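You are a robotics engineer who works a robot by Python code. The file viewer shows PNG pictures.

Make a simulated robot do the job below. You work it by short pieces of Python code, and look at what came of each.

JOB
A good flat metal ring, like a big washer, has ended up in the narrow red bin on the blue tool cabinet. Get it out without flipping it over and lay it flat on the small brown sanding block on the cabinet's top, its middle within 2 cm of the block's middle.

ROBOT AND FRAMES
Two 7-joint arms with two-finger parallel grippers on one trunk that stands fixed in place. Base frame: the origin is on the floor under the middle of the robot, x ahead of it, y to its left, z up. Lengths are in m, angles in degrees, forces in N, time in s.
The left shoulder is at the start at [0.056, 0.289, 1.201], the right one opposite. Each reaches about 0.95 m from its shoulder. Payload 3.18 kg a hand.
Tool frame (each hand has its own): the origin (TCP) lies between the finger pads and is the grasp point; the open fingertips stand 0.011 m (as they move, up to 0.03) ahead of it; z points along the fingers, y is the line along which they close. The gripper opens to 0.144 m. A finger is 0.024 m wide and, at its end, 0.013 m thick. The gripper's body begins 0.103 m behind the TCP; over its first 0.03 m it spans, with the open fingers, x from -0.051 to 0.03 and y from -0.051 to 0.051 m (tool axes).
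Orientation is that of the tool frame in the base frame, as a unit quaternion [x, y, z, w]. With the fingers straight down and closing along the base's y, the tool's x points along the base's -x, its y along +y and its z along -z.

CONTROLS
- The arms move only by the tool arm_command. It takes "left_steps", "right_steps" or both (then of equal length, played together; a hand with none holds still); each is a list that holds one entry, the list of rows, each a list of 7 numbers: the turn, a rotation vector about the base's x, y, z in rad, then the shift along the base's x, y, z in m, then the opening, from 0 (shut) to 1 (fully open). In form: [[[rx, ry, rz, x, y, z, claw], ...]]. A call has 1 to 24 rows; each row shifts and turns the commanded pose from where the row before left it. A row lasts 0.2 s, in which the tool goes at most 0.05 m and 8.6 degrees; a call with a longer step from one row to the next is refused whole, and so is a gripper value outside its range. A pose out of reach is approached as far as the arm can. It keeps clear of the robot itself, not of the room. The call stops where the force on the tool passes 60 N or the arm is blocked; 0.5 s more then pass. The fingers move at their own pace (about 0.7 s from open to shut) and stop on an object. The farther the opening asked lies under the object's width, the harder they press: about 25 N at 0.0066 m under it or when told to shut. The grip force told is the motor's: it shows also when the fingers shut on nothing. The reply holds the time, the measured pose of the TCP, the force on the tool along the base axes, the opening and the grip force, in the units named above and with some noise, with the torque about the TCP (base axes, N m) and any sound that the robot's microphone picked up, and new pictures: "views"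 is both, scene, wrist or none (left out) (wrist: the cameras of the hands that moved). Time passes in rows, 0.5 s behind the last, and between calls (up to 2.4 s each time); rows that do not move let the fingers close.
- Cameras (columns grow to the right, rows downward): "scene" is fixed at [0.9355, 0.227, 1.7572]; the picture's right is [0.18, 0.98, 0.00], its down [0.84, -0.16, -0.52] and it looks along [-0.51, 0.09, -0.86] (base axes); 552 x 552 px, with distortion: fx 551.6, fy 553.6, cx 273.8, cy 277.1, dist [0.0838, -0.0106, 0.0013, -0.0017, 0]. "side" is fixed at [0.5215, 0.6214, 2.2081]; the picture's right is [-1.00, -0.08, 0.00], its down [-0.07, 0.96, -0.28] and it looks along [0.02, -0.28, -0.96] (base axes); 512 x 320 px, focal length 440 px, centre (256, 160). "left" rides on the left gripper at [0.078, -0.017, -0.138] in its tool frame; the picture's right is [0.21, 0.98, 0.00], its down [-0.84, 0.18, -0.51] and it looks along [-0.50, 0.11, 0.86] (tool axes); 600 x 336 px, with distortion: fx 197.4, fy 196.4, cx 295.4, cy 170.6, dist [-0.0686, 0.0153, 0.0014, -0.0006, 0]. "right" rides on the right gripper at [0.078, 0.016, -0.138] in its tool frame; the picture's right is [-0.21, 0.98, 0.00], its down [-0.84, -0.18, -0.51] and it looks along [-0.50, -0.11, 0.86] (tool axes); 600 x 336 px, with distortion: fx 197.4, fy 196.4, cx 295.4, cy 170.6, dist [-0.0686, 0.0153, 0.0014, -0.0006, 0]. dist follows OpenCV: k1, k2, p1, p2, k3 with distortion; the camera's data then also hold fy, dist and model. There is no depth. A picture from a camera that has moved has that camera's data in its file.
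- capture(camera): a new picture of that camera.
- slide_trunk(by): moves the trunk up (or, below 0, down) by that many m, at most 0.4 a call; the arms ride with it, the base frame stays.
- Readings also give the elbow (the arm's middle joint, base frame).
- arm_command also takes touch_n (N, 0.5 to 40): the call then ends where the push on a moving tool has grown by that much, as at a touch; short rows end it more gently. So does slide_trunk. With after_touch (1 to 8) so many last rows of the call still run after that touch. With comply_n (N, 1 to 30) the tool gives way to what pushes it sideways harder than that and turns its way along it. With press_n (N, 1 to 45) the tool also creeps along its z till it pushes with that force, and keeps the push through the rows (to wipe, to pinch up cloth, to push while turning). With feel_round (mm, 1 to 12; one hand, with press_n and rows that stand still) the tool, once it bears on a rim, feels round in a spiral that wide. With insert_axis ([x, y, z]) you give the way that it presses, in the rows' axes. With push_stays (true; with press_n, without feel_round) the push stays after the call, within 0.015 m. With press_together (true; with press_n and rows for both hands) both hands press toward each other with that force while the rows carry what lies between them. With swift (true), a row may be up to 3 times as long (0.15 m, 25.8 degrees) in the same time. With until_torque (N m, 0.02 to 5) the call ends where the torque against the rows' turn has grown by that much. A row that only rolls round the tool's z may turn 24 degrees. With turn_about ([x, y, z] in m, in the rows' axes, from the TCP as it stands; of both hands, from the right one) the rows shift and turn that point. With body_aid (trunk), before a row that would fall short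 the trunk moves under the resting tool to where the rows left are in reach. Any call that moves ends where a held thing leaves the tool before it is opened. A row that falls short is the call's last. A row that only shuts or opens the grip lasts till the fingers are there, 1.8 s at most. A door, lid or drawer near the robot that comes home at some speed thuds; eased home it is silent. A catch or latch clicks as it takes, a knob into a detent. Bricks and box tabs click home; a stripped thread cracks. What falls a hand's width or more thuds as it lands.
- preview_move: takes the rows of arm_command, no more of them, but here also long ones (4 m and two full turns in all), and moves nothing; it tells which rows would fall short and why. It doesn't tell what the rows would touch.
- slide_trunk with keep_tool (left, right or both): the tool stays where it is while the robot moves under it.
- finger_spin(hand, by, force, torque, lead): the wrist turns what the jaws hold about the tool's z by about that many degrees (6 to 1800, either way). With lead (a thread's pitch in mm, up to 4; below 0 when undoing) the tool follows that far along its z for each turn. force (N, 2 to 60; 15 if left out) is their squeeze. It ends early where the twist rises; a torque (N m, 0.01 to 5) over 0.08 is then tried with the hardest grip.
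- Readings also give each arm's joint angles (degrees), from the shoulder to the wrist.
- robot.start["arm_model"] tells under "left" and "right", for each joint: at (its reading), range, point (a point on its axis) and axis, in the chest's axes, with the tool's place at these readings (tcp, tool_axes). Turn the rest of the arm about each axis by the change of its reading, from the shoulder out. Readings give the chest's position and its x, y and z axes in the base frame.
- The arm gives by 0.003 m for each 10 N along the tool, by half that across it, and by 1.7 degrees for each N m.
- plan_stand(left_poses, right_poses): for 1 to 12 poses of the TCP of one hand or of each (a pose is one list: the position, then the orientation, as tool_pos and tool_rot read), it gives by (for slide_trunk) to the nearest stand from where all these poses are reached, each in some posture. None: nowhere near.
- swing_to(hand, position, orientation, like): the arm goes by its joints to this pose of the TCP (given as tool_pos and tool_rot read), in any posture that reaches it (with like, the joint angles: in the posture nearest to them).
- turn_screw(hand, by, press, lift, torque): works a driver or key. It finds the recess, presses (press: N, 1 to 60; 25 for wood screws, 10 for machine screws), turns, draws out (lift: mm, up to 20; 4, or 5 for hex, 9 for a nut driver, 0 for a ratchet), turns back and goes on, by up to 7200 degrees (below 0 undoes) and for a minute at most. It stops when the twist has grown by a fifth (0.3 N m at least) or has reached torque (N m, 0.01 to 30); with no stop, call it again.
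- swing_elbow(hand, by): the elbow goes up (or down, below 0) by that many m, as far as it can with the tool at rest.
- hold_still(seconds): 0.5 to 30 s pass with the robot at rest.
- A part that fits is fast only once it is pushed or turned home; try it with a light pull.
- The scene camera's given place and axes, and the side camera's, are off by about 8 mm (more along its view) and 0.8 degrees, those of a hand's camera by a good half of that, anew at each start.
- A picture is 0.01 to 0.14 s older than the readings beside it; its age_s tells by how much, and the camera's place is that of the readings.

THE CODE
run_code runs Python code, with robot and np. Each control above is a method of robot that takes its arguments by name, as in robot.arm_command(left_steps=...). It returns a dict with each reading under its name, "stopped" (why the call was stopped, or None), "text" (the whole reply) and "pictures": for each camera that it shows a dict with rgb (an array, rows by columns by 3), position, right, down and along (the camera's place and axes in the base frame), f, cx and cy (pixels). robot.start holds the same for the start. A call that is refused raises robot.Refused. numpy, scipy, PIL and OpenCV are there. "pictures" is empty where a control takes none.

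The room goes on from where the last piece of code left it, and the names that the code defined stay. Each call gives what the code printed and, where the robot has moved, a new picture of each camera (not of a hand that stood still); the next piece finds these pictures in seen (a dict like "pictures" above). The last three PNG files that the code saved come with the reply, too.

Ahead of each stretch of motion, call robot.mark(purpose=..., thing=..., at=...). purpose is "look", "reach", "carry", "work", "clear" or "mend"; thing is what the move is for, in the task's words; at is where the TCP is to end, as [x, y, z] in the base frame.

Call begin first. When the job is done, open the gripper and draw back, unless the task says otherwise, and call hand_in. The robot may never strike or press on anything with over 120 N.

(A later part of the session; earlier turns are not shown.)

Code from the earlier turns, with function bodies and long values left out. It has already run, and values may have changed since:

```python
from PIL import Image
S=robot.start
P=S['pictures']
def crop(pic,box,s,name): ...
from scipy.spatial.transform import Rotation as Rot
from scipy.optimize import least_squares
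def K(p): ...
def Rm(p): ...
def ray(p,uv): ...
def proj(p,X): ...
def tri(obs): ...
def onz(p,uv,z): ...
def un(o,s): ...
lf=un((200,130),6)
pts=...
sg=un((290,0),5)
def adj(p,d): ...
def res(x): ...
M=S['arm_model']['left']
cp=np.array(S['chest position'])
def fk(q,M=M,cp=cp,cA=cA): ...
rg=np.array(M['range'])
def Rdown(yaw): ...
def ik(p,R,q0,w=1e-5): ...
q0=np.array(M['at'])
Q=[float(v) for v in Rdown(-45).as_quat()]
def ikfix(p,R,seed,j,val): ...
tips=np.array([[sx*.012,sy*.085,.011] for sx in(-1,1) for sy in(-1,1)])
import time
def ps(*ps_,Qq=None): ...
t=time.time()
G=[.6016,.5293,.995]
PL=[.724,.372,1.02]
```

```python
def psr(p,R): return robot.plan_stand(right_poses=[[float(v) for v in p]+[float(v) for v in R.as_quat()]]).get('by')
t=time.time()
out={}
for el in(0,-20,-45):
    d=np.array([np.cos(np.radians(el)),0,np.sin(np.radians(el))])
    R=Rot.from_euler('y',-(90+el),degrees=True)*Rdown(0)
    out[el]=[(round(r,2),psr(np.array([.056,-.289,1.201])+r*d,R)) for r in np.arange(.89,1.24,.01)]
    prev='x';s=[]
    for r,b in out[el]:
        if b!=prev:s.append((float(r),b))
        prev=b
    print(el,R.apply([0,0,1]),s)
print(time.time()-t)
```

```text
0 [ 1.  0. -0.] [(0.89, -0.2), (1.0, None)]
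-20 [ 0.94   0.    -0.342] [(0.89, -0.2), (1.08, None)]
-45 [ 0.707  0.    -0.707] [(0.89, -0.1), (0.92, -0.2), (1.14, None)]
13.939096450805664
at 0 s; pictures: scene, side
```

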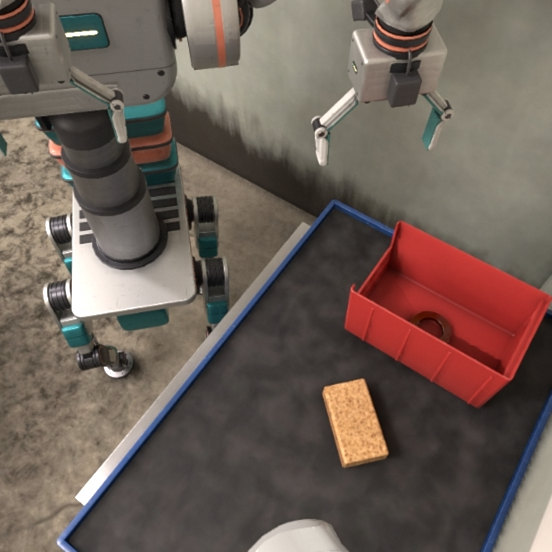

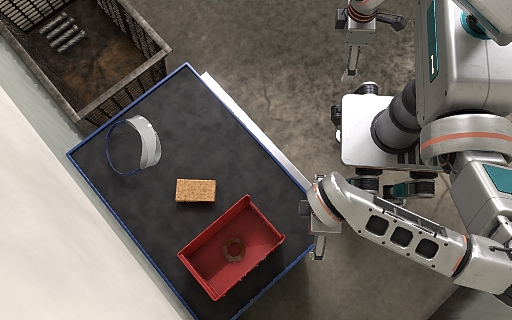

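```python
def ik2(p,R,q0,cp_,cA_,w=1e-5):
    def f(q):
        a,b,_=fk(q,M,cp_,cA_);return np.r_[a-p,.3*(Rot.from_matrix(b)*R.inv()).as_rotvec(),w*(q-q0)]
    s=least_squares(f,np.clip(q0,rg[:,0]+2.1,rg[:,1]-2.1),bounds=(rg[:,0]+2,rg[:,1]-2));return s.x,np.linalg.norm(s.fun[:6])
for pitch in(10,25):
  for order in(0,1):
    print('pitch',pitch,'order',order);q=q0
    p,y=([.4026,.4652,1.181],0) if order==0 else ([.6016,.5293,1.14],-45)
    for s in(0,.25,.5,.75,1):
        c=cp+s*np.array([.13,0,-.2]);A=Rot.from_euler('y',1.5+s*pitch,degrees=True).as_matrix()
        q,e=ik2(np.array(p),Rdown(y),q,c,A);print(' trunk',s,q.round(0),round(e,4))
    for p in([.6016,.5293,1.14],G,[.6016,.5293,1.13],[.68,.42,1.13],[.715,.38,1.08],PL):
        q,e=ik2(np.array(p),Rdown(-45),q,c,A);print(' ',p,q.round(0),round(e,4),fk(q,M,c,A)[2][3])
```

```text
pitch 10 order 0
 trunk 0 [  -0.  122.   18.  110.  162. -112.   63.] 0.0007
 trunk 0.25 [  15.  126.   10.  115.  162. -110.   61.] 0.0372
 trunk 0.5 [  27.  130.    5.  117.  162. -108.   58.] 0.0752
 trunk 0.75 [  36.  134.    2.  118.  162. -108.   55.] 0.1137
 trunk 1 [  44.  139.   -0.  117.  162. -108.   51.] 0.1516
  [0.6016, 0.5293, 1.14] [  -4.  126.   39.   82.  162. -129.   15.] 0.0719 [0.269 0.57  1.213]
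  [0.6016, 0.5293, 0.995] [ -10.  120.   36.   89.  162. -125.   15.] 0.0 [0.279 0.595 1.17 ]
  [0.6016, 0.5293, 1.13] [  -4.  126.   38.   83.  162. -129.   15.] 0.0672 [0.268 0.572 1.211]
  [0.68, 0.42, 1.13] [ -28.  134.   67.   74.  162. -134.   30.] 0.0609 [0.369 0.528 1.202]
  [0.715, 0.38, 1.08] [ -39.  139.   76.   70.  162. -137.   35.] 0.0332 [0.415 0.505 1.18 ]
  [0.724, 0.372, 1.02] [ -44.  139.   77.   71.  162. -136.   36.] 0.004 [0.432 0.504 1.157]
pitch 10 order 1
 trunk 0 [ -42.  137.   34.   64.  161. -107.   -8.] 0.0
 trunk 0.25 [ -35.  132.   40.   68.  162. -119.    2.] 0.0
 trunk 0.5 [ -33.  125.   57.   72.  162. -135.   18.] 0.0137
 trunk 0.75 [ -18.  125.   47.   78.  162. -132.   17.] 0.0424
 trunk 1 [  -4.  126.   39.   82.  162. -129.   15.] 0.0719
  [0.6016, 0.5293, 1.14] [  -4.  126.   39.   82.  162. -129.   15.] 0.0719 [0.269 0.57  1.213]
  [0.6016, 0.5293, 0.995] [ -10.  120.   36.   89.  162. -125.   15.] 0.0 [0.279 0.595 1.17 ]
  [0.6016, 0.5293, 1.13] [  -4.  126.   38.   83.  162. -129.   15.] 0.0672 [0.268 0.572 1.211]
  [0.68, 0.42, 1.13] [ -28.  134.   67.   74.  162. -134.   30.] 0.0609 [0.369 0.528 1.202]
  [0.715, 0.38, 1.08] [ -39.  139.   76.   70.  162. -137.   35.] 0.0332 [0.415 0.505 1.18 ]
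  [0.724, 0.372, 1.02] [ -44.  139.   77.   71.  162. -136.   36.] 0.004 [0.432 0.504 1.157]
pitch 25 order 0
 trunk 0 [  -0.  122.   18.  110.  162. -112.   63.] 0.0007
 trunk 0.25 [  19.  126.   10.  114.  162. -110.   61.] 0.0379
 trunk 0.5 [  34.  130.    5.  117.  162. -108.   58.] 0.0766
 trunk 0.75 [  47.  134.    2.  118.  162. -108.   55.] 0.1156
 trunk 1 [  59.  139.    1.  117.  162. -108.   51.] 0.1537
  [0.6016, 0.5293, 1.14] [  11.  126.   40.   81.  162. -130.   15.] 0.0739 [0.269 0.569 1.209]
  [0.6016, 0.5293, 0.995] [   5.  120.   35.   89.  162. -125.   15.] 0.0015 [0.279 0.593 1.169]
  [0.6016, 0.5293, 1.13] [  11.  126.   39.   82.  162. -129.   15.] 0.0692 [0.269 0.571 1.207]
  [0.68, 0.42, 1.13] [ -13.  135.   68.   73.  162. -135.   30.] 0.0628 [0.369 0.526 1.198]
  [0.715, 0.38, 1.08] [ -24.  139.   76.   69.  162. -137.   35.] 0.0352 [0.415 0.503 1.176]
  [0.724, 0.372, 1.02] [ -29.  139.   77.   70.  162. -137.   36.] 0.0061 [0.431 0.502 1.153]
pitch 25 order 1
 trunk 0 [ -42.  137.   34.   64.  161. -107.   -8.] 0.0
 trunk 0.25 [ -31.  132.   41.   67.  162. -119.    2.] 0.0
 trunk 0.5 [ -26.  126.   58.   72.  162. -136.   18.] 0.0148
 trunk 0.75 [  -7.  125.   48.   78.  162. -132.   17.] 0.044
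 trunk 1 [  11.  126.   40.   81.  162. -130.   15.] 0.0739
  [0.6016, 0.5293, 1.14] [  11.  126.   40.   81.  162. -130.   15.] 0.0739 [0.269 0.569 1.209]
  [0.6016, 0.5293, 0.995] [   5.  120.   35.   89.  162. -125.   15.] 0.0015 [0.279 0.593 1.169]
  [0.6016, 0.5293, 1.13] [  11.  126.   39.   82.  162. -129.   15.] 0.0692 [0.269 0.571 1.207]
  [0.68, 0.42, 1.13] [ -13.  135.   68.   73.  162. -135.   30.] 0.0628 [0.369 0.526 1.198]
  [0.715, 0.38, 1.08] [ -24.  139.   76.   69.  162. -137.   35.] 0.0352 [0.415 0.503 1.176]
  [0.724, 0.372, 1.02] [ -29.  139.   77.   70.  162. -137.   36.] 0.0061 [0.431 0.502 1.153]
at 0 s; pictures: none, as the robot has not moved
```

```python
xs=np.arange(.44,.83,.03)
print('     ',' '.join('%5.2f'%x for x in xs))
for z in np.arange(1.25,.64,-.075):
    print('%.3f'%z,' '.join('%5s'%psr([x,-.372,z],Rdown(0)) for x in xs))
def Rt(yaw,tilt): return Rot.from_euler('z',yaw,degrees=True)*Rot.from_euler('y',-tilt,degrees=True)*Rot.from_quat([0,1,0,0])
qs=np.array([-60,143,50,60,145,-95,30.])
for tilt in(0,5,10,15,20,25):
    R=Rt(5,tilt);p=np.array([.724,.372,.99])-R.apply([0,0,.028])
    q,e=ik(p,R,qs);print(tilt,p,q.round(0),round(e,4))
```

```text
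0.44  0.47  0.50  0.53  0.56  0.59  0.62  0.65  0.68  0.71  0.74  0.77  0.80
1.250   0.0   0.0   0.0   0.0   0.0   0.0   0.0  None  None  None  None  None  None
1.175   0.0   0.0   0.0   0.0   0.0   0.0   0.0   0.0  None  None  None  None  None
1.100   0.0   0.0   0.0   0.0   0.0   0.0   0.0   0.0   0.0  None  None  None  None
1.025   0.0   0.0   0.0   0.0   0.0   0.0  -0.1  -0.2  -0.2  -0.1  -0.2  None  None
0.950   0.0   0.0   0.0   0.0   0.0   0.0  -0.1  -0.2  -0.2  -0.2  -0.2  -0.2  None
0.875   0.0   0.0   0.0   0.0   0.0   0.0  -0.1  -0.1  -0.2  -0.2  -0.2  -0.2  -0.2
0.800   0.0   0.0   0.0   0.0   0.0   0.0  -0.1  -0.1  -0.2  -0.2  -0.2  -0.2  -0.2
0.725   0.0   0.0   0.0   0.0   0.0  -0.1  -0.1  -0.2  -0.2  -0.2  -0.2  -0.2  -0.2
0.650   0.0   0.0   0.0   0.0  -0.1  -0.1  -0.1  -0.2  -0.2  -0.2  -0.2  -0.2  -0.2
0 [0.724 0.372 1.018] [-64. 145.  53.  64. 144. -90.  52.] 0.043
5 [0.722 0.372 1.018] [-64. 145.  54.  65. 140. -86.  52.] 0.0259
10 [0.719 0.372 1.018] [-64. 145.  54.  67. 136. -82.  53.] 0.0091
15 [0.717 0.371 1.017] [-61. 145.  49.  72. 132. -74.  53.] 0.0
20 [0.714 0.371 1.016] [-59. 142.  47.  79. 124. -67.  57.] 0.0
25 [0.712 0.371 1.015] [-58. 139.  49.  85. 114. -63.  62.] 0.0
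at 0 s; pictures: scene, side
```

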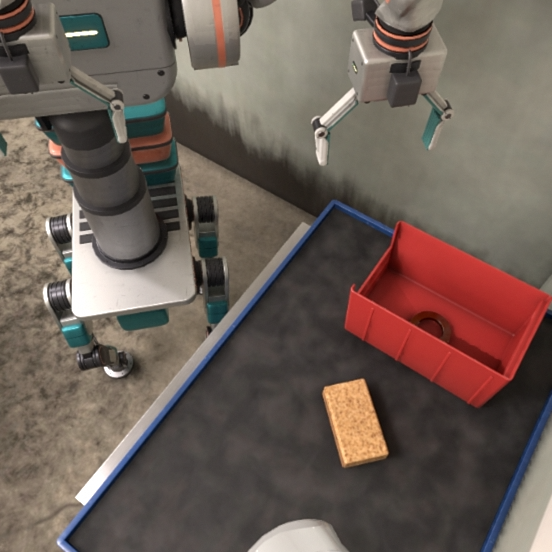

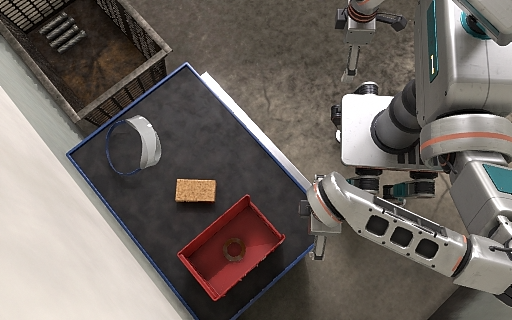

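```python
p_s=np.array(S['left_tool_pos']);R_s=Rot.from_quat(S['left_tool_rot'])
def longrows(p,R,W):
    rows=[]
    for pw,Rw,c in W:
        rows.append([float(v) for v in np.r_[(Rw*R.inv()).as_rotvec(),np.array(pw)-p,c]]);p,R=np.array(pw),Rw
    return rows
for tilt in(0,6,8,10,12,14,16):
    Rg=Rt(45,tilt);Rp=Rt(-10,tilt)
    g=np.array([.6016,.5293,.968])-Rg.apply([0,0,.028]);pl=np.array([.724,.372,.991])-Rp.apply([0,0,.028])
    W=[(g+[0,0,.14],Rg,.54),(g,Rg,.54),(g+[0,0,.15],Rg,.4),([.69,.385,1.14],Rp,.4),(pl+[0,0,.04],Rp,.4),(pl,Rp,.4)]
    print(tilt,robot.preview_move(left_steps=[longrows(p_s,R_s,W)])['text'])
def crop2(pic,box,s,name,g=.6):
    a=(255*(pic['rgb']/255.)**g).astype(np.uint8)
    im=Image.fromarray(a).crop(box);im.resize((im.width*s,im.height*s),Image.BICUBIC).save(name)
def avg(cam,n=6):
    L=[robot.capture(camera=cam)['pictures'][cam] for i in range(n)]
    p=dict(L[-1]);p['rgb']=np.mean([l['rgb'] for l in L],0).astype(np.uint8)
    for k in('position','right','down','along'):p[k]=np.mean([l[k] for l in L],0)
    return p
crop2(P['scene'],(400,300,464,350),16,'a.png')
crop2(P['right'],(485,155,535,195),20,'b.png')
crop2(P['side'],(290,165,360,275),9,'c.png',.8)
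```

```text
0 left hand would fall short: row 4, 5, 6 (row 4: joint 1, 2 at its end (1 is at the shoulder); short by 0.017 m and 5.0 degrees; another posture of the arm reaches the last pose; with body_aid the robot looks for a place from which the rows are in reach)
6 left hand would fall short: row 5, 6 (row 5: joint 1, 2 at its end (1 is at the shoulder); short by 0.023 m and 0.0 degrees; another posture of the arm reaches the last pose; with body_aid the robot looks for a place from which the rows are in reach)
8 left hand would fall short: row 6 (row 6: joint 1, 2 at its end (1 is at the shoulder); short by 0.01 m and 0.0 degrees; another posture of the arm reaches the last pose; with body_aid the robot looks for a place from which the rows are in reach)
10 every row is in reach
12 every row is in reach
14 every row is in reach
16 every row is in reach
at 0 s; pictures: scene, side, a.png, b.png, c.png
```

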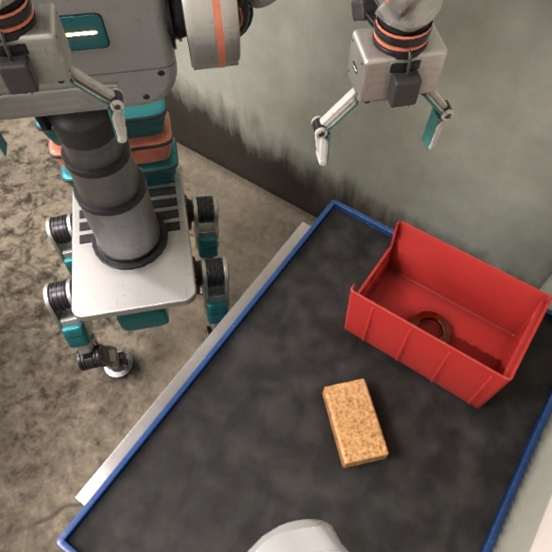

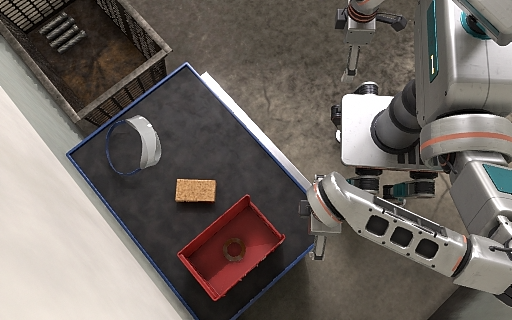

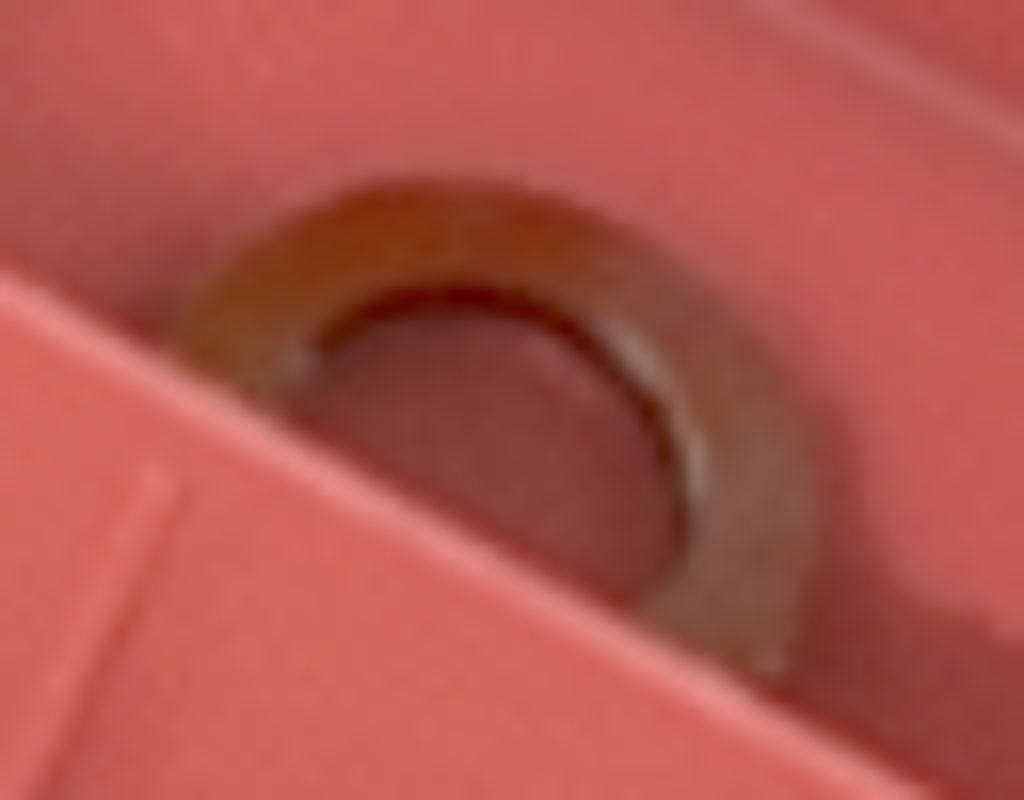

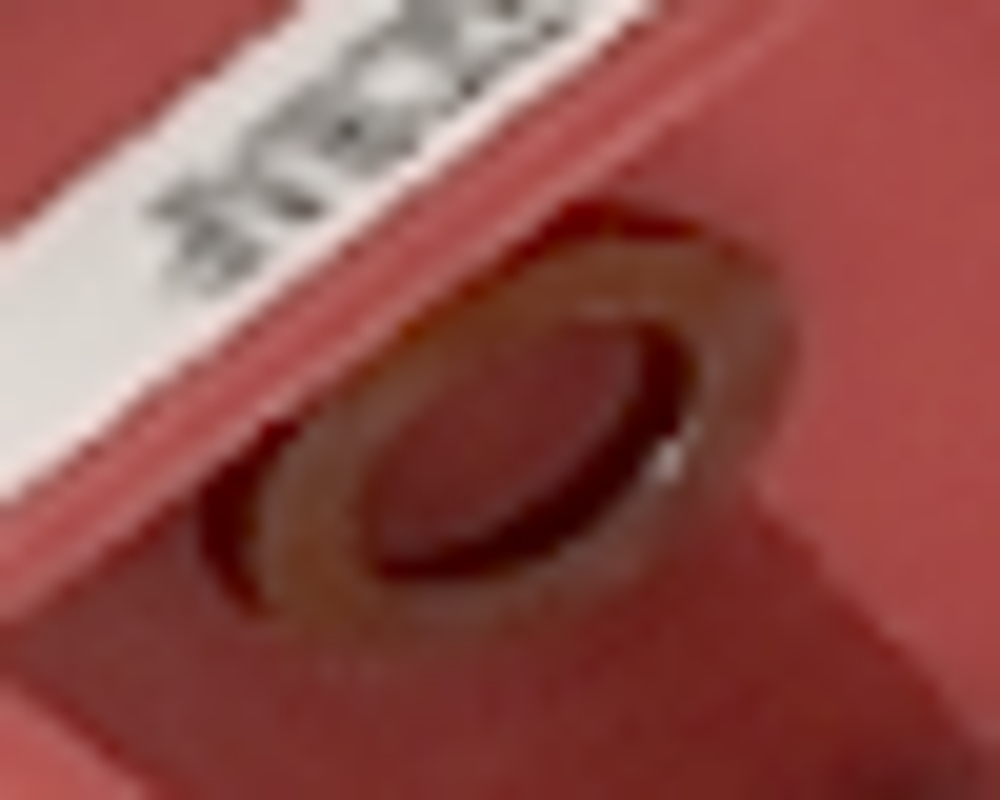

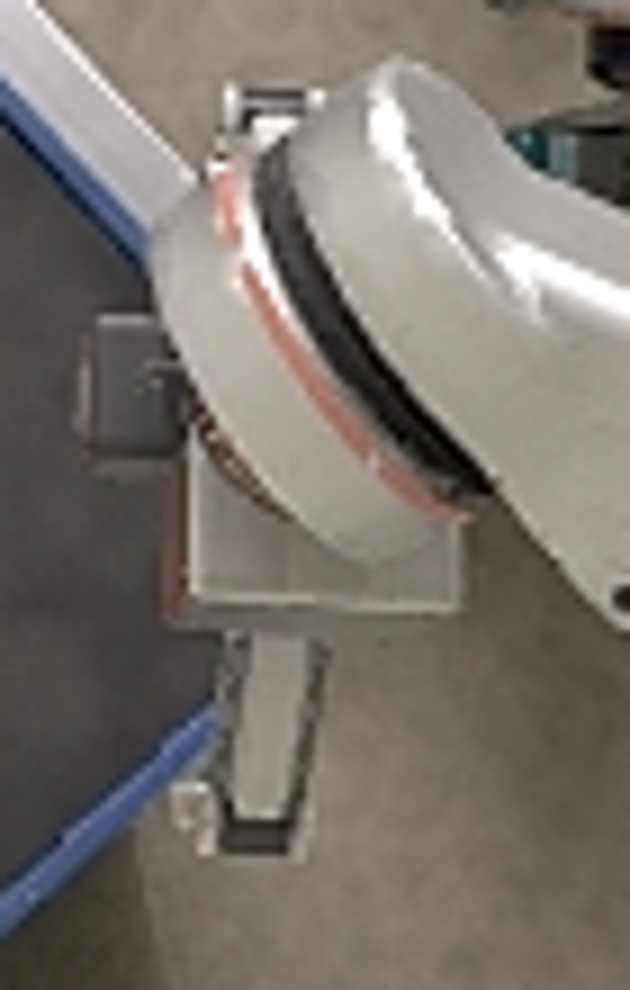

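```python
from scipy.spatial.transform import Slerp
from scipy.special import comb
tilt=11
Rg=Rt(-45,tilt);Rp=Rt(-15,tilt)
g=np.array([.6016,.5293,.968])-Rg.apply([0,0,.028]);pl=np.array([.724,.372,.991])-Rp.apply([0,0,.028])
pre=g+[0,0,.135]
W=[(pre,Rg,.57),(g,Rg,.57),(g+[0,0,.155],Rg,.4),([.69,.40,1.15],Rp,.4),(pl+[0,0,.05],Rp,.4),(pl,Rp,.4)]
txt=robot.preview_move(left_steps=[longrows(p_s,R_s,W)])['text'];print(txt,pre)
def bez(Pc,n=400):
    Pc=np.array(Pc,float);k=len(Pc)-1;t=np.linspace(0,1,n)[:,None]
    return sum(comb(k,i)*t**i*(1-t)**(k-i)*Pc[i] for i in range(k+1))
def mkrows(curve,R0,R1,c0,c1,n,rspan=(0,1),cspan=(0,1)):
    L=np.r_[0,np.cumsum(np.linalg.norm(np.diff(curve,axis=0),axis=1))];L/=L[-1]
    s=(1-np.cos(np.linspace(0,np.pi,n+1)))/2
    Pp=np.array([np.interp(s,L,curve[:,i]) for i in range(3)]).T
    f=lambda sp:np.clip((s-sp[0])/(sp[1]-sp[0]),0,1)
    rv=(R1*R0.inv()).as_rotvec();fr=f(rspan);fc=f(cspan)
    return [[float(v) for v in np.r_[rv*(fr[i+1]-fr[i]),Pp[i+1]-Pp[i],c0+(c1-c0)*fc[i+1]]] for i in range(n)]
if 'every row' in txt:
    rows=mkrows(bez([p_s,[pre[0]-.03,pre[1]-.01,1.18],pre]),R_s,Rg,1,.57,9,(0,.95),(0,.8))
    print(robot.preview_move(left_steps=[rows])['text'])
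    robot.mark(purpose='reach',thing='flat metal ring in the red bin',at=[float(v) for v in pre])
    r=robot.arm_command(left_steps=[rows]);print(r['text'])
```

```text
every row is in reach [0.598 0.533 1.13 ]
every row is in reach
t: 2.4
left_tool_pos: [0.5981, 0.5323, 1.1309]
left_tool_rot: [0.381, 0.919, -0.038, 0.088]
left_wrist_force: [0.1, 0.1, -0.2]
left_moment: [0.0, -0.04, 0.02]
left_grip_width: 0.0818
left_grip_force: 0.2
left_joint angles: [-39.9, 126.7, 38.3, 71.0, 155.4, -98.7, -10.1]
left_elbow: [0.2285, 0.5695, 1.3607]
right_tool_pos: [0.3406, 0.0379, 1.2117]
right_tool_rot: [-0.001, 1.0, -0.001, -0.001]
right_wrist_force: [-0.2, -0.5, 0.1]
right_moment: [-0.01, -0.04, 0.02]
right_grip_width: 0.1437
right_grip_force: 0.1
right_joint angles: [125.5, 5.9, -81.1, 98.1, -94.4, 118.2, -122.9]
right_elbow: [0.3534, -0.2948, 1.4111]
left joints allow a turn about the tool's z of: [180.0, -190.0]
trunk travel left (down, up): [-0.282, 0.088]
chest position: [0.0353, -0.0009, 1.2015]
chest axes: [[0.9997, 0.0, -0.0264], [0.0, 1.0, 0.0], [0.0264, 0.0, 0.9997]]
at 2 s; pictures: scene, left, side
```

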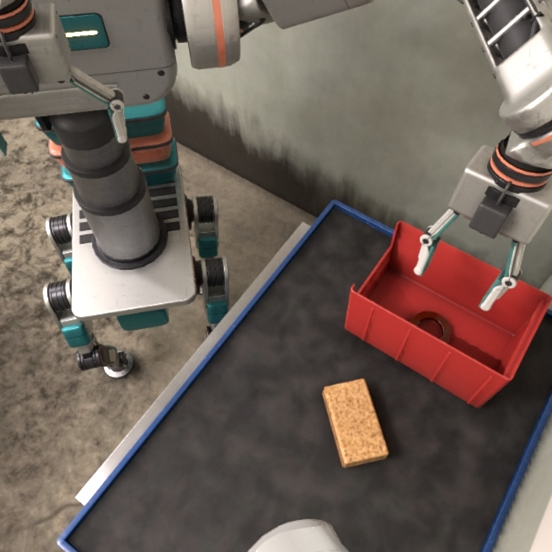

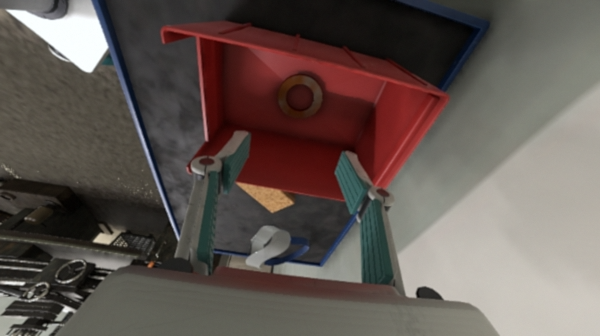

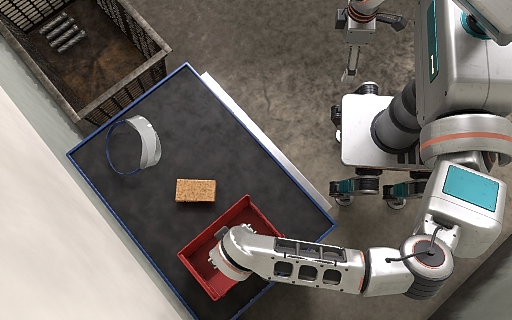

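```python
r1=r;P1=dict(seen)
crop2(P1['left'],(150,10,460,230),4,'a.png',.7)
crop2(P1['scene'],(390,130,552,330),6,'b.png',.8)
crop2(P1['left'],(220,60,370,170),8,'c.png',.7)
```

```text
at 2 s; pictures: a.png, b.png, c.png
```

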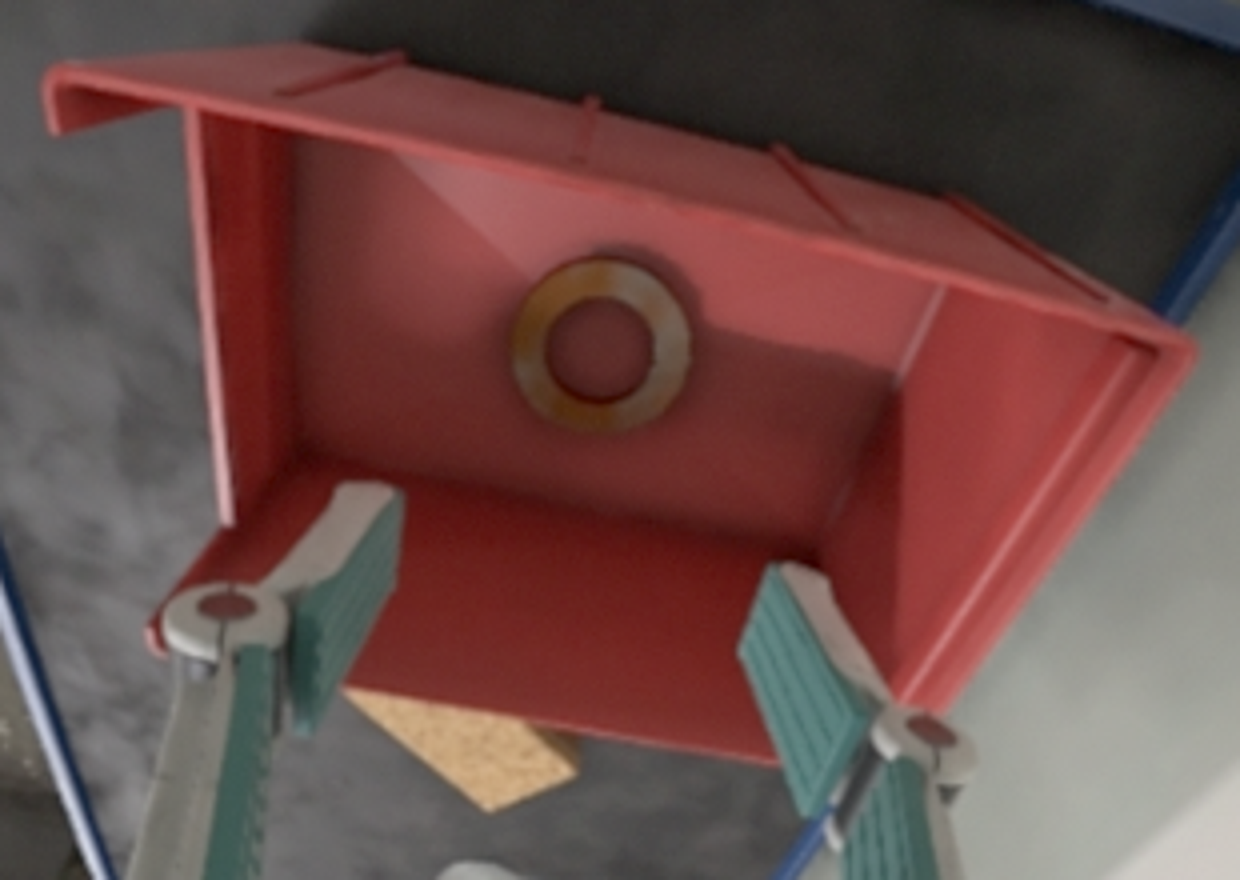

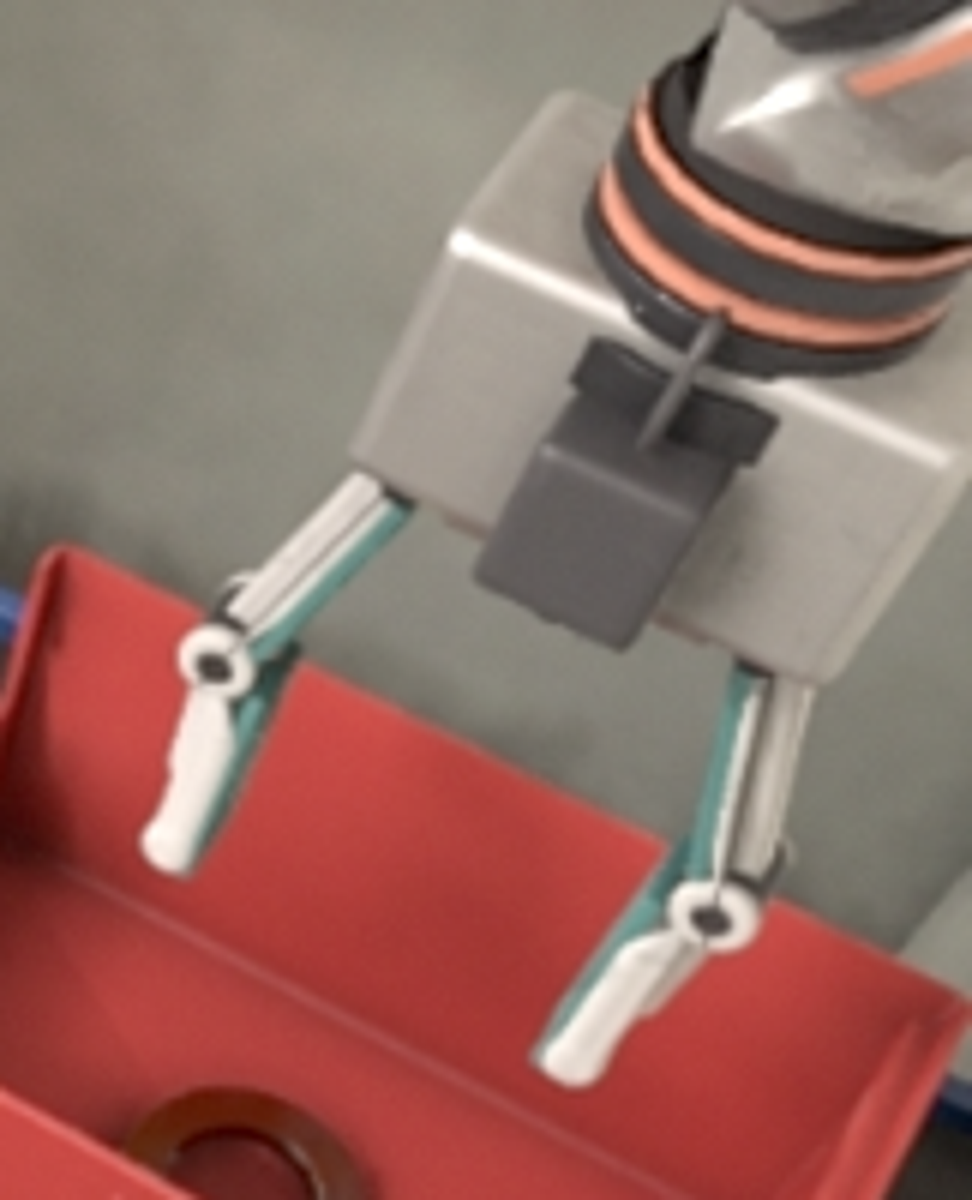

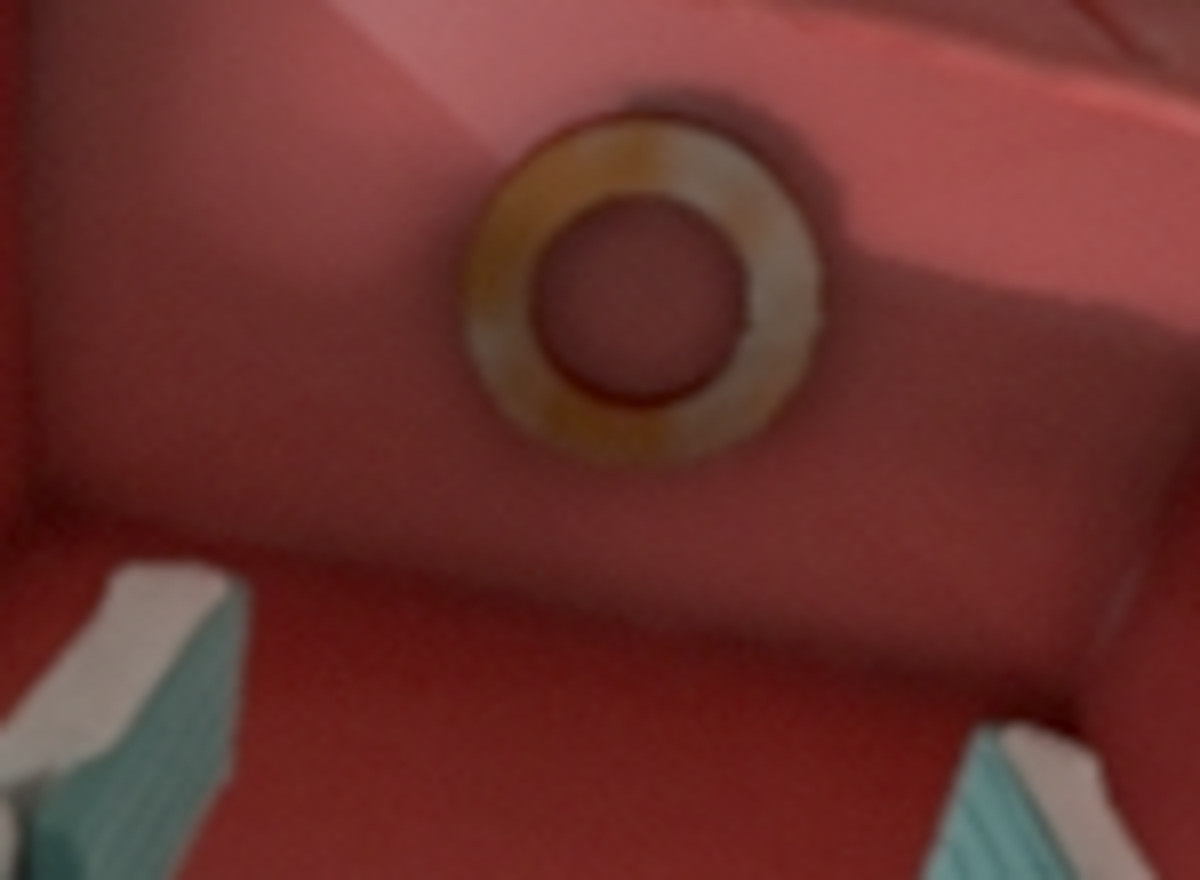

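```python
la=un((150,10),4);lc=un((220,60),8);sb=un((390,130),6)
pts['ring']['left1']=lc(641,298);pts['B']['left1']=la(55,70);pts['C']['left1']=la(1190,345);pts['A']['left1']=la(152,645)
pts['b4']['left1']=la(492,812);pts['b3']['left1']=la(577,771)
pts['botB']['left1']=la(298,42)
pts['cab1']['side']=(335,227)
pts['cab3']=dict(left=lf(1140,577),left1=(487,23))
def pose(r): return np.array(r['left_tool_pos']),Rot.from_quat(r['left_tool_rot'])
T0=pose(S);T1=pose(r1)
def adjt(p,d,R): return adj(p,np.r_[R.apply(d[:3]),R.apply(d[3:])])
h0=.072;h1=.0409
# (camera, pixel, pose index, x sign, y sign)
tipobs=[('scene',sg(660,693),0,1,1),('scene',sg(690,748),0,-1,1),('scene',sg(188,822),0,-1,-1),
('scene',sb(192,878),1,-1,-1),('scene',sb(532,1060),1,-1,1),
('left1',lc(248,580),1,1,-1),('left1',lc(232,775),1,-1,-1),('left1',lc(982,722),1,1,1),('left1',la(738,652),1,-1,1),
('left',lf(1085,217),0,1,1),('left',lf(1020,352),0,-1,1)]
names=list(pts)
PP=dict(P);PP['left1']=P1['left']
X0=np.array([tri([(PP[c],uv) for c,uv in pts[k].items()])[0] for k in names])
def mkC(x):
    return dict(scene=adj(P['scene'],x[0:6]),side=adj(P['side'],x[6:12]),left=adjt(P['left'],x[12:18],T0[1]),left1=adjt(P1['left'],x[12:18],T1[1]),right=adj(P['right'],x[18:24]))
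def res(x):
    r=[];C=mkC(x);X=dict(zip(names,x[26:].reshape(-1,3)))
    for i in range(4):
        s=1 if i<2 else .55
        r+=list(x[6*i:6*i+3]/(.006*s))+list(x[6*i+3:6*i+6]/(np.radians(.6)*s))
    for k in names:
        for c,uv in pts[k].items(): r+=list((proj(C[c],X[k])[0]-uv)/(.7 if c!='left1' or k=='ring' else 1.5))
    for c,uv,i,sx,sy in tipobs:
        p,R=(T0,T1)[i];r+=list((proj(C[c],p+R.apply([sx*x[25],sy*(h0,h1)[i],(.011,x[24])[i]]))[0]-uv)/.8)
    for g_ in(['A','B','C','D'],['b1','b2','b3','b4'],['cab1','cab2','cab3'],['botA','botB']):
        z=np.array([X[k][2] for k in g_]);r+=list((z-z.mean())/.001)
    return np.array(r)
sol=least_squares(res,np.r_[np.zeros(24),.026,.012,X0.ravel()],loss='soft_l1',x_scale=.01)
np.set_printoptions(precision=4)
print(sol.cost,sol.x[24:26]);print(sol.x[:24].reshape(4,6))
X=dict(zip(names,sol.x[26:].reshape(-1,3)));C=mkC(sol.x);DL=sol.x[12:18].copy()
for k in names:print(k,X[k])
def circ(Pn):
    Pn=np.array(Pn)[:,:2];s=np.linalg.lstsq(np.c_[2*Pn,np.ones(len(Pn))],(Pn**2).sum(1),rcond=None)[0];return s[:2],2*np.sqrt(s[2]+s[:2]@s[:2])
z=X['ring'][2]
print(circ([onz(C['left1'],lc(*a),z) for a in[(465,295),(645,116),(822,290),(640,470),(516,168),(770,165)]]))
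print(circ([onz(C['left1'],lc(*a),z) for a in[(530,300),(642,192),(751,300),(640,409)]]))
print('block',np.mean([X[k] for k in['b1','b2','b3','b4']],0))
# camera housing, from the start picture
for a in[(318,103),(378,100),(305,5)]:
    o,v=ray(C['scene'],sg(*a));o=T0[1].inv().apply(o-T0[0]);v=T0[1].inv().apply(v);print([o+v*(xx-o[0])/v[0] for xx in(.06,.07,.09)])
```

```text
27.829620316230944 [0.027 0.012]
[[-0.0006 -0.001  -0.0028 -0.0038  0.0043  0.0061]
 [ 0.0014  0.001  -0.0047  0.0037 -0.0073  0.0031]
 [-0.0019 -0.0006  0.0042 -0.0008 -0.0034 -0.0039]
 [-0.0051  0.0022  0.004   0.0021 -0.0021  0.0136]]
A [0.57   0.3991 1.0829]
B [0.4693 0.4993 1.0826]
C [0.6304 0.6638 1.0825]
D [0.7335 0.5613 1.0827]
ring [0.6006 0.5308 0.9702]
b1 [0.6713 0.3421 0.9869]
b2 [0.6681 0.4025 0.9869]
b3 [0.7758 0.4077 0.9872]
b4 [0.7784 0.347  0.9871]
cab1 [0.3243 0.4434 0.9654]
cab2 [ 0.7981 -0.0288  0.9648]
floorC [0.6312 0.6526 0.9676]
botA [0.5716 0.4015 0.96  ]
botB [0.4734 0.5    0.9599]
l1 [0.4815 0.4838 0.9951]
l2 [0.4819 0.4847 1.0177]
l3 [0.5559 0.4101 1.0191]
l4 [0.556  0.4094 0.9963]
cab3 [0.6397 0.7641 0.965 ]
(array([0.6018, 0.5304]), np.float64(0.06429035812284024))
(array([0.6016, 0.5299]), np.float64(0.039583981341593126))
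block [0.7234 0.3748 0.987 ]
[array([ 0.06  , -0.0376, -0.1532]), array([ 0.07  , -0.0342, -0.1461]), array([ 0.09  , -0.0273, -0.1319])]
[array([ 0.06  , -0.0225, -0.1519]), array([ 0.07  , -0.0188, -0.1448]), array([ 0.09  , -0.0115, -0.1306])]
[array([ 0.06  , -0.044 , -0.1784]), array([ 0.07  , -0.0406, -0.1717]), array([ 0.09  , -0.034 , -0.1583])]
at 2 s; pictures: none, as the robot has not moved
```

```python
def brief(r):
    print(r['stopped'],r['t'],r['left_tool_pos'],r['left_tool_rot'],'F',r['left_wrist_force'],'M',r['left_moment'],'w',r['left_grip_width'],r['left_grip_force'],r['left_joint angles'])
    for l in r['text'].splitlines():
        if not l.startswith(('t:','left','right','trunk','chest')):print('  ',l)
p1=T1[0];tg=np.array([.5995,.5322,1.003])
robot.mark(purpose='reach',thing='flat metal ring in the red bin',at=[.5995,.5322,.994])
rows=mkrows(bez([p1,tg]),T1[1],Rg,.57,.57,8)
r=robot.arm_command(left_steps=[rows]);brief(r)
if r['stopped'] is None and np.linalg.norm(r['left_wrist_force'])<1.5:
    r=robot.arm_command(left_steps=[[[0,0,0,0,0,-.0015,.57]]*12],touch_n=2);brief(r)
```

```text
None 4.3 [0.6001, 0.5334, 1.0029] [0.38, 0.92, -0.036, 0.088] F [-0.5, -0.8, -0.2] M [0.04, 0.0, 0.01] w 0.0818 0.1 [-50.7, 121.8, 38.7, 78.2, 142.7, -81.2, -15.0]
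stopped in row 9 (left hand): the force on the tool changed by as much as was asked; the commanded pose now lies on the row's line, as far along as the tool got 6.6 [0.6, 0.5334, 0.9926] [0.38, 0.92, -0.036, 0.088] F [0.5, -1.0, 0.6] M [0.02, -0.02, -0.02] w 0.0818 0.1 [-51.6, 121.6, 38.5, 78.4, 142.1, -79.9, -15.6]
   stopped in row 9 (left hand): the force on the tool changed by as much as was asked; the commanded pose now lies on the row's line, as far along as the tool got
at 7 s; pictures: scene, left, side
```

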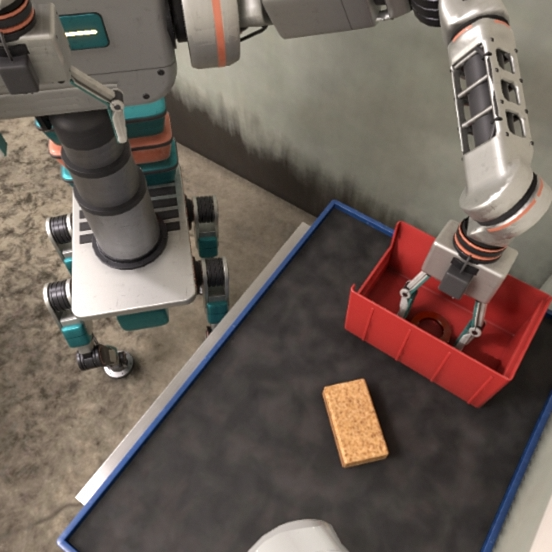

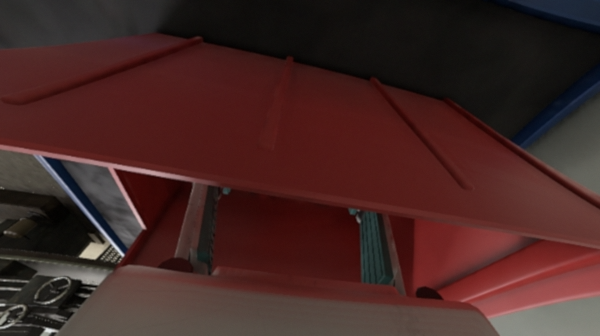

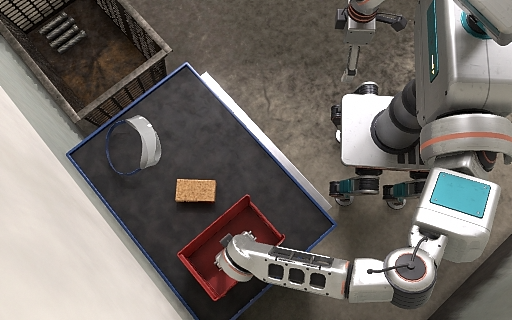

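```python
r=robot.arm_command(left_steps=[[[0,0,0,0,0,.0015,.53],[0,0,0,0,0,.0008,.48],[0,0,0,0,0,0,.43],[0,0,0,0,0,0,.375]]]);brief(r)
rgrasp=r
pic=robot.capture(camera='scene')['pictures']['scene']
crop2(pic,(380,260,510,370),8,'a.png',.7)
```

```text
None 7.9 [0.5994, 0.5339, 0.9947] [0.38, 0.92, -0.036, 0.088] F [0.1, -1.4, -0.7] M [-0.01, 0.01, 0.0] w 0.0638 23.1 [-51.4, 121.6, 38.5, 78.1, 142.4, -80.3, -15.6]
at 8 s; pictures: scene, left, side, a.png
```

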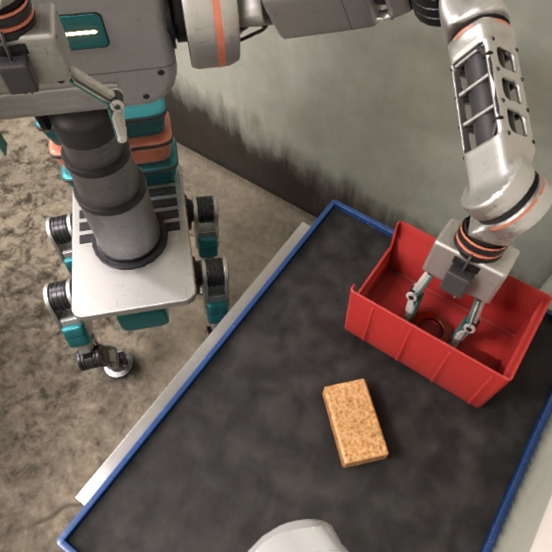

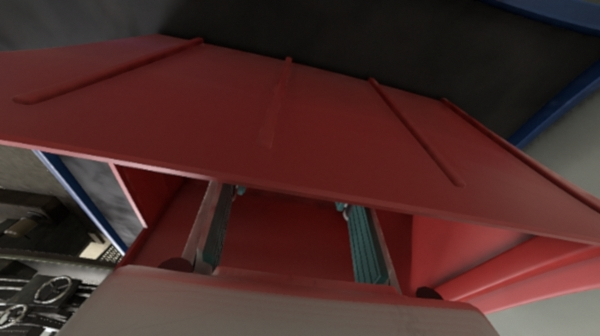

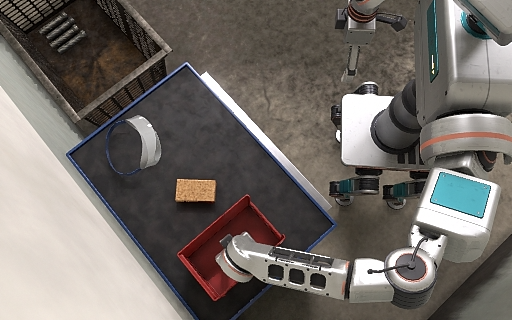

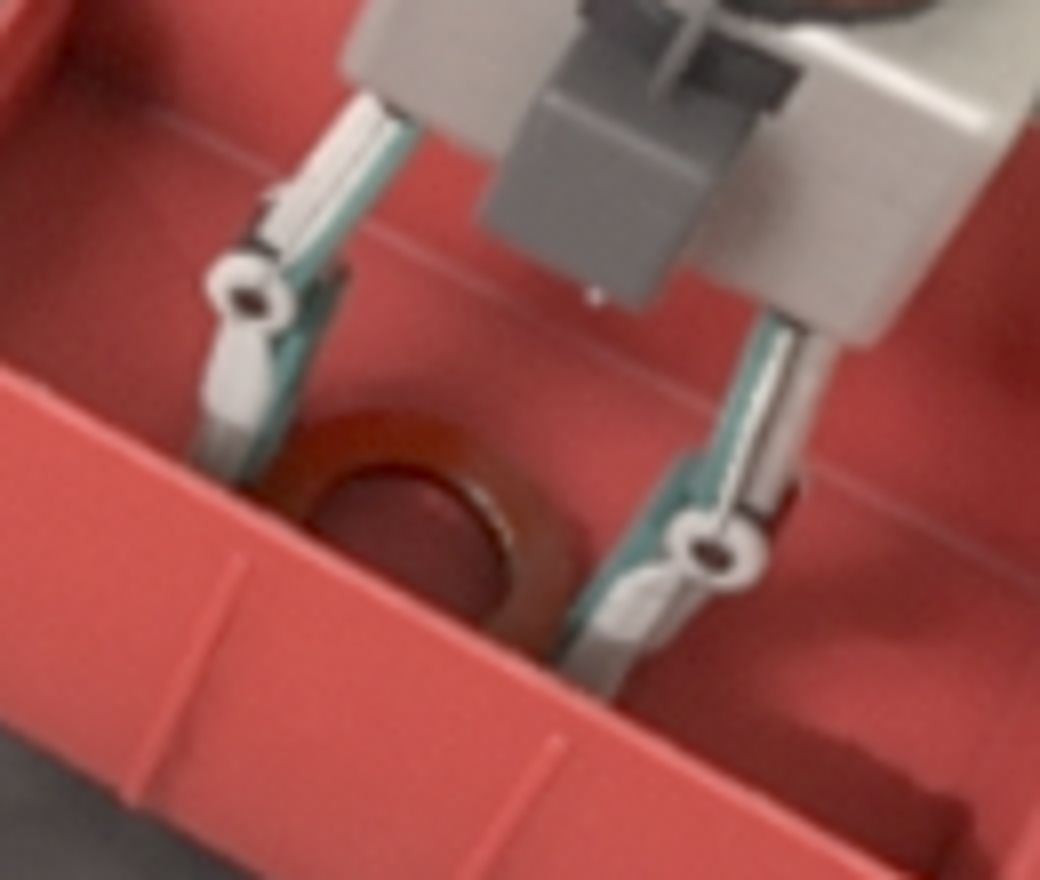

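```python
p2,R2=pose(r);up=p2+[0,0,.148]
robot.mark(purpose='carry',thing='flat metal ring',at=[.721,.375,1.018])
r=robot.arm_command(left_steps=[mkrows(bez([p2,up]),R2,R2,.375,.375,9)]);brief(r)
pic=robot.capture(camera='scene')['pictures']['scene'];pl_=robot.capture(camera='left')['pictures']['left']
crop2(pic,(400,210,530,320),8,'a.png',.7)
crop2(pl_,(220,100,370,210),8,'b.png',.7)
```

```text
None 10.3 [0.5994, 0.535, 1.1429] [0.38, 0.92, -0.036, 0.088] F [-0.1, 0.6, -1.4] M [0.01, 0.0, 0.0] w 0.0638 23.6 [-39.4, 127.6, 38.0, 69.3, 157.0, -100.3, -10.1]
at 10 s; pictures: scene, left, side, a.png, b.png
```

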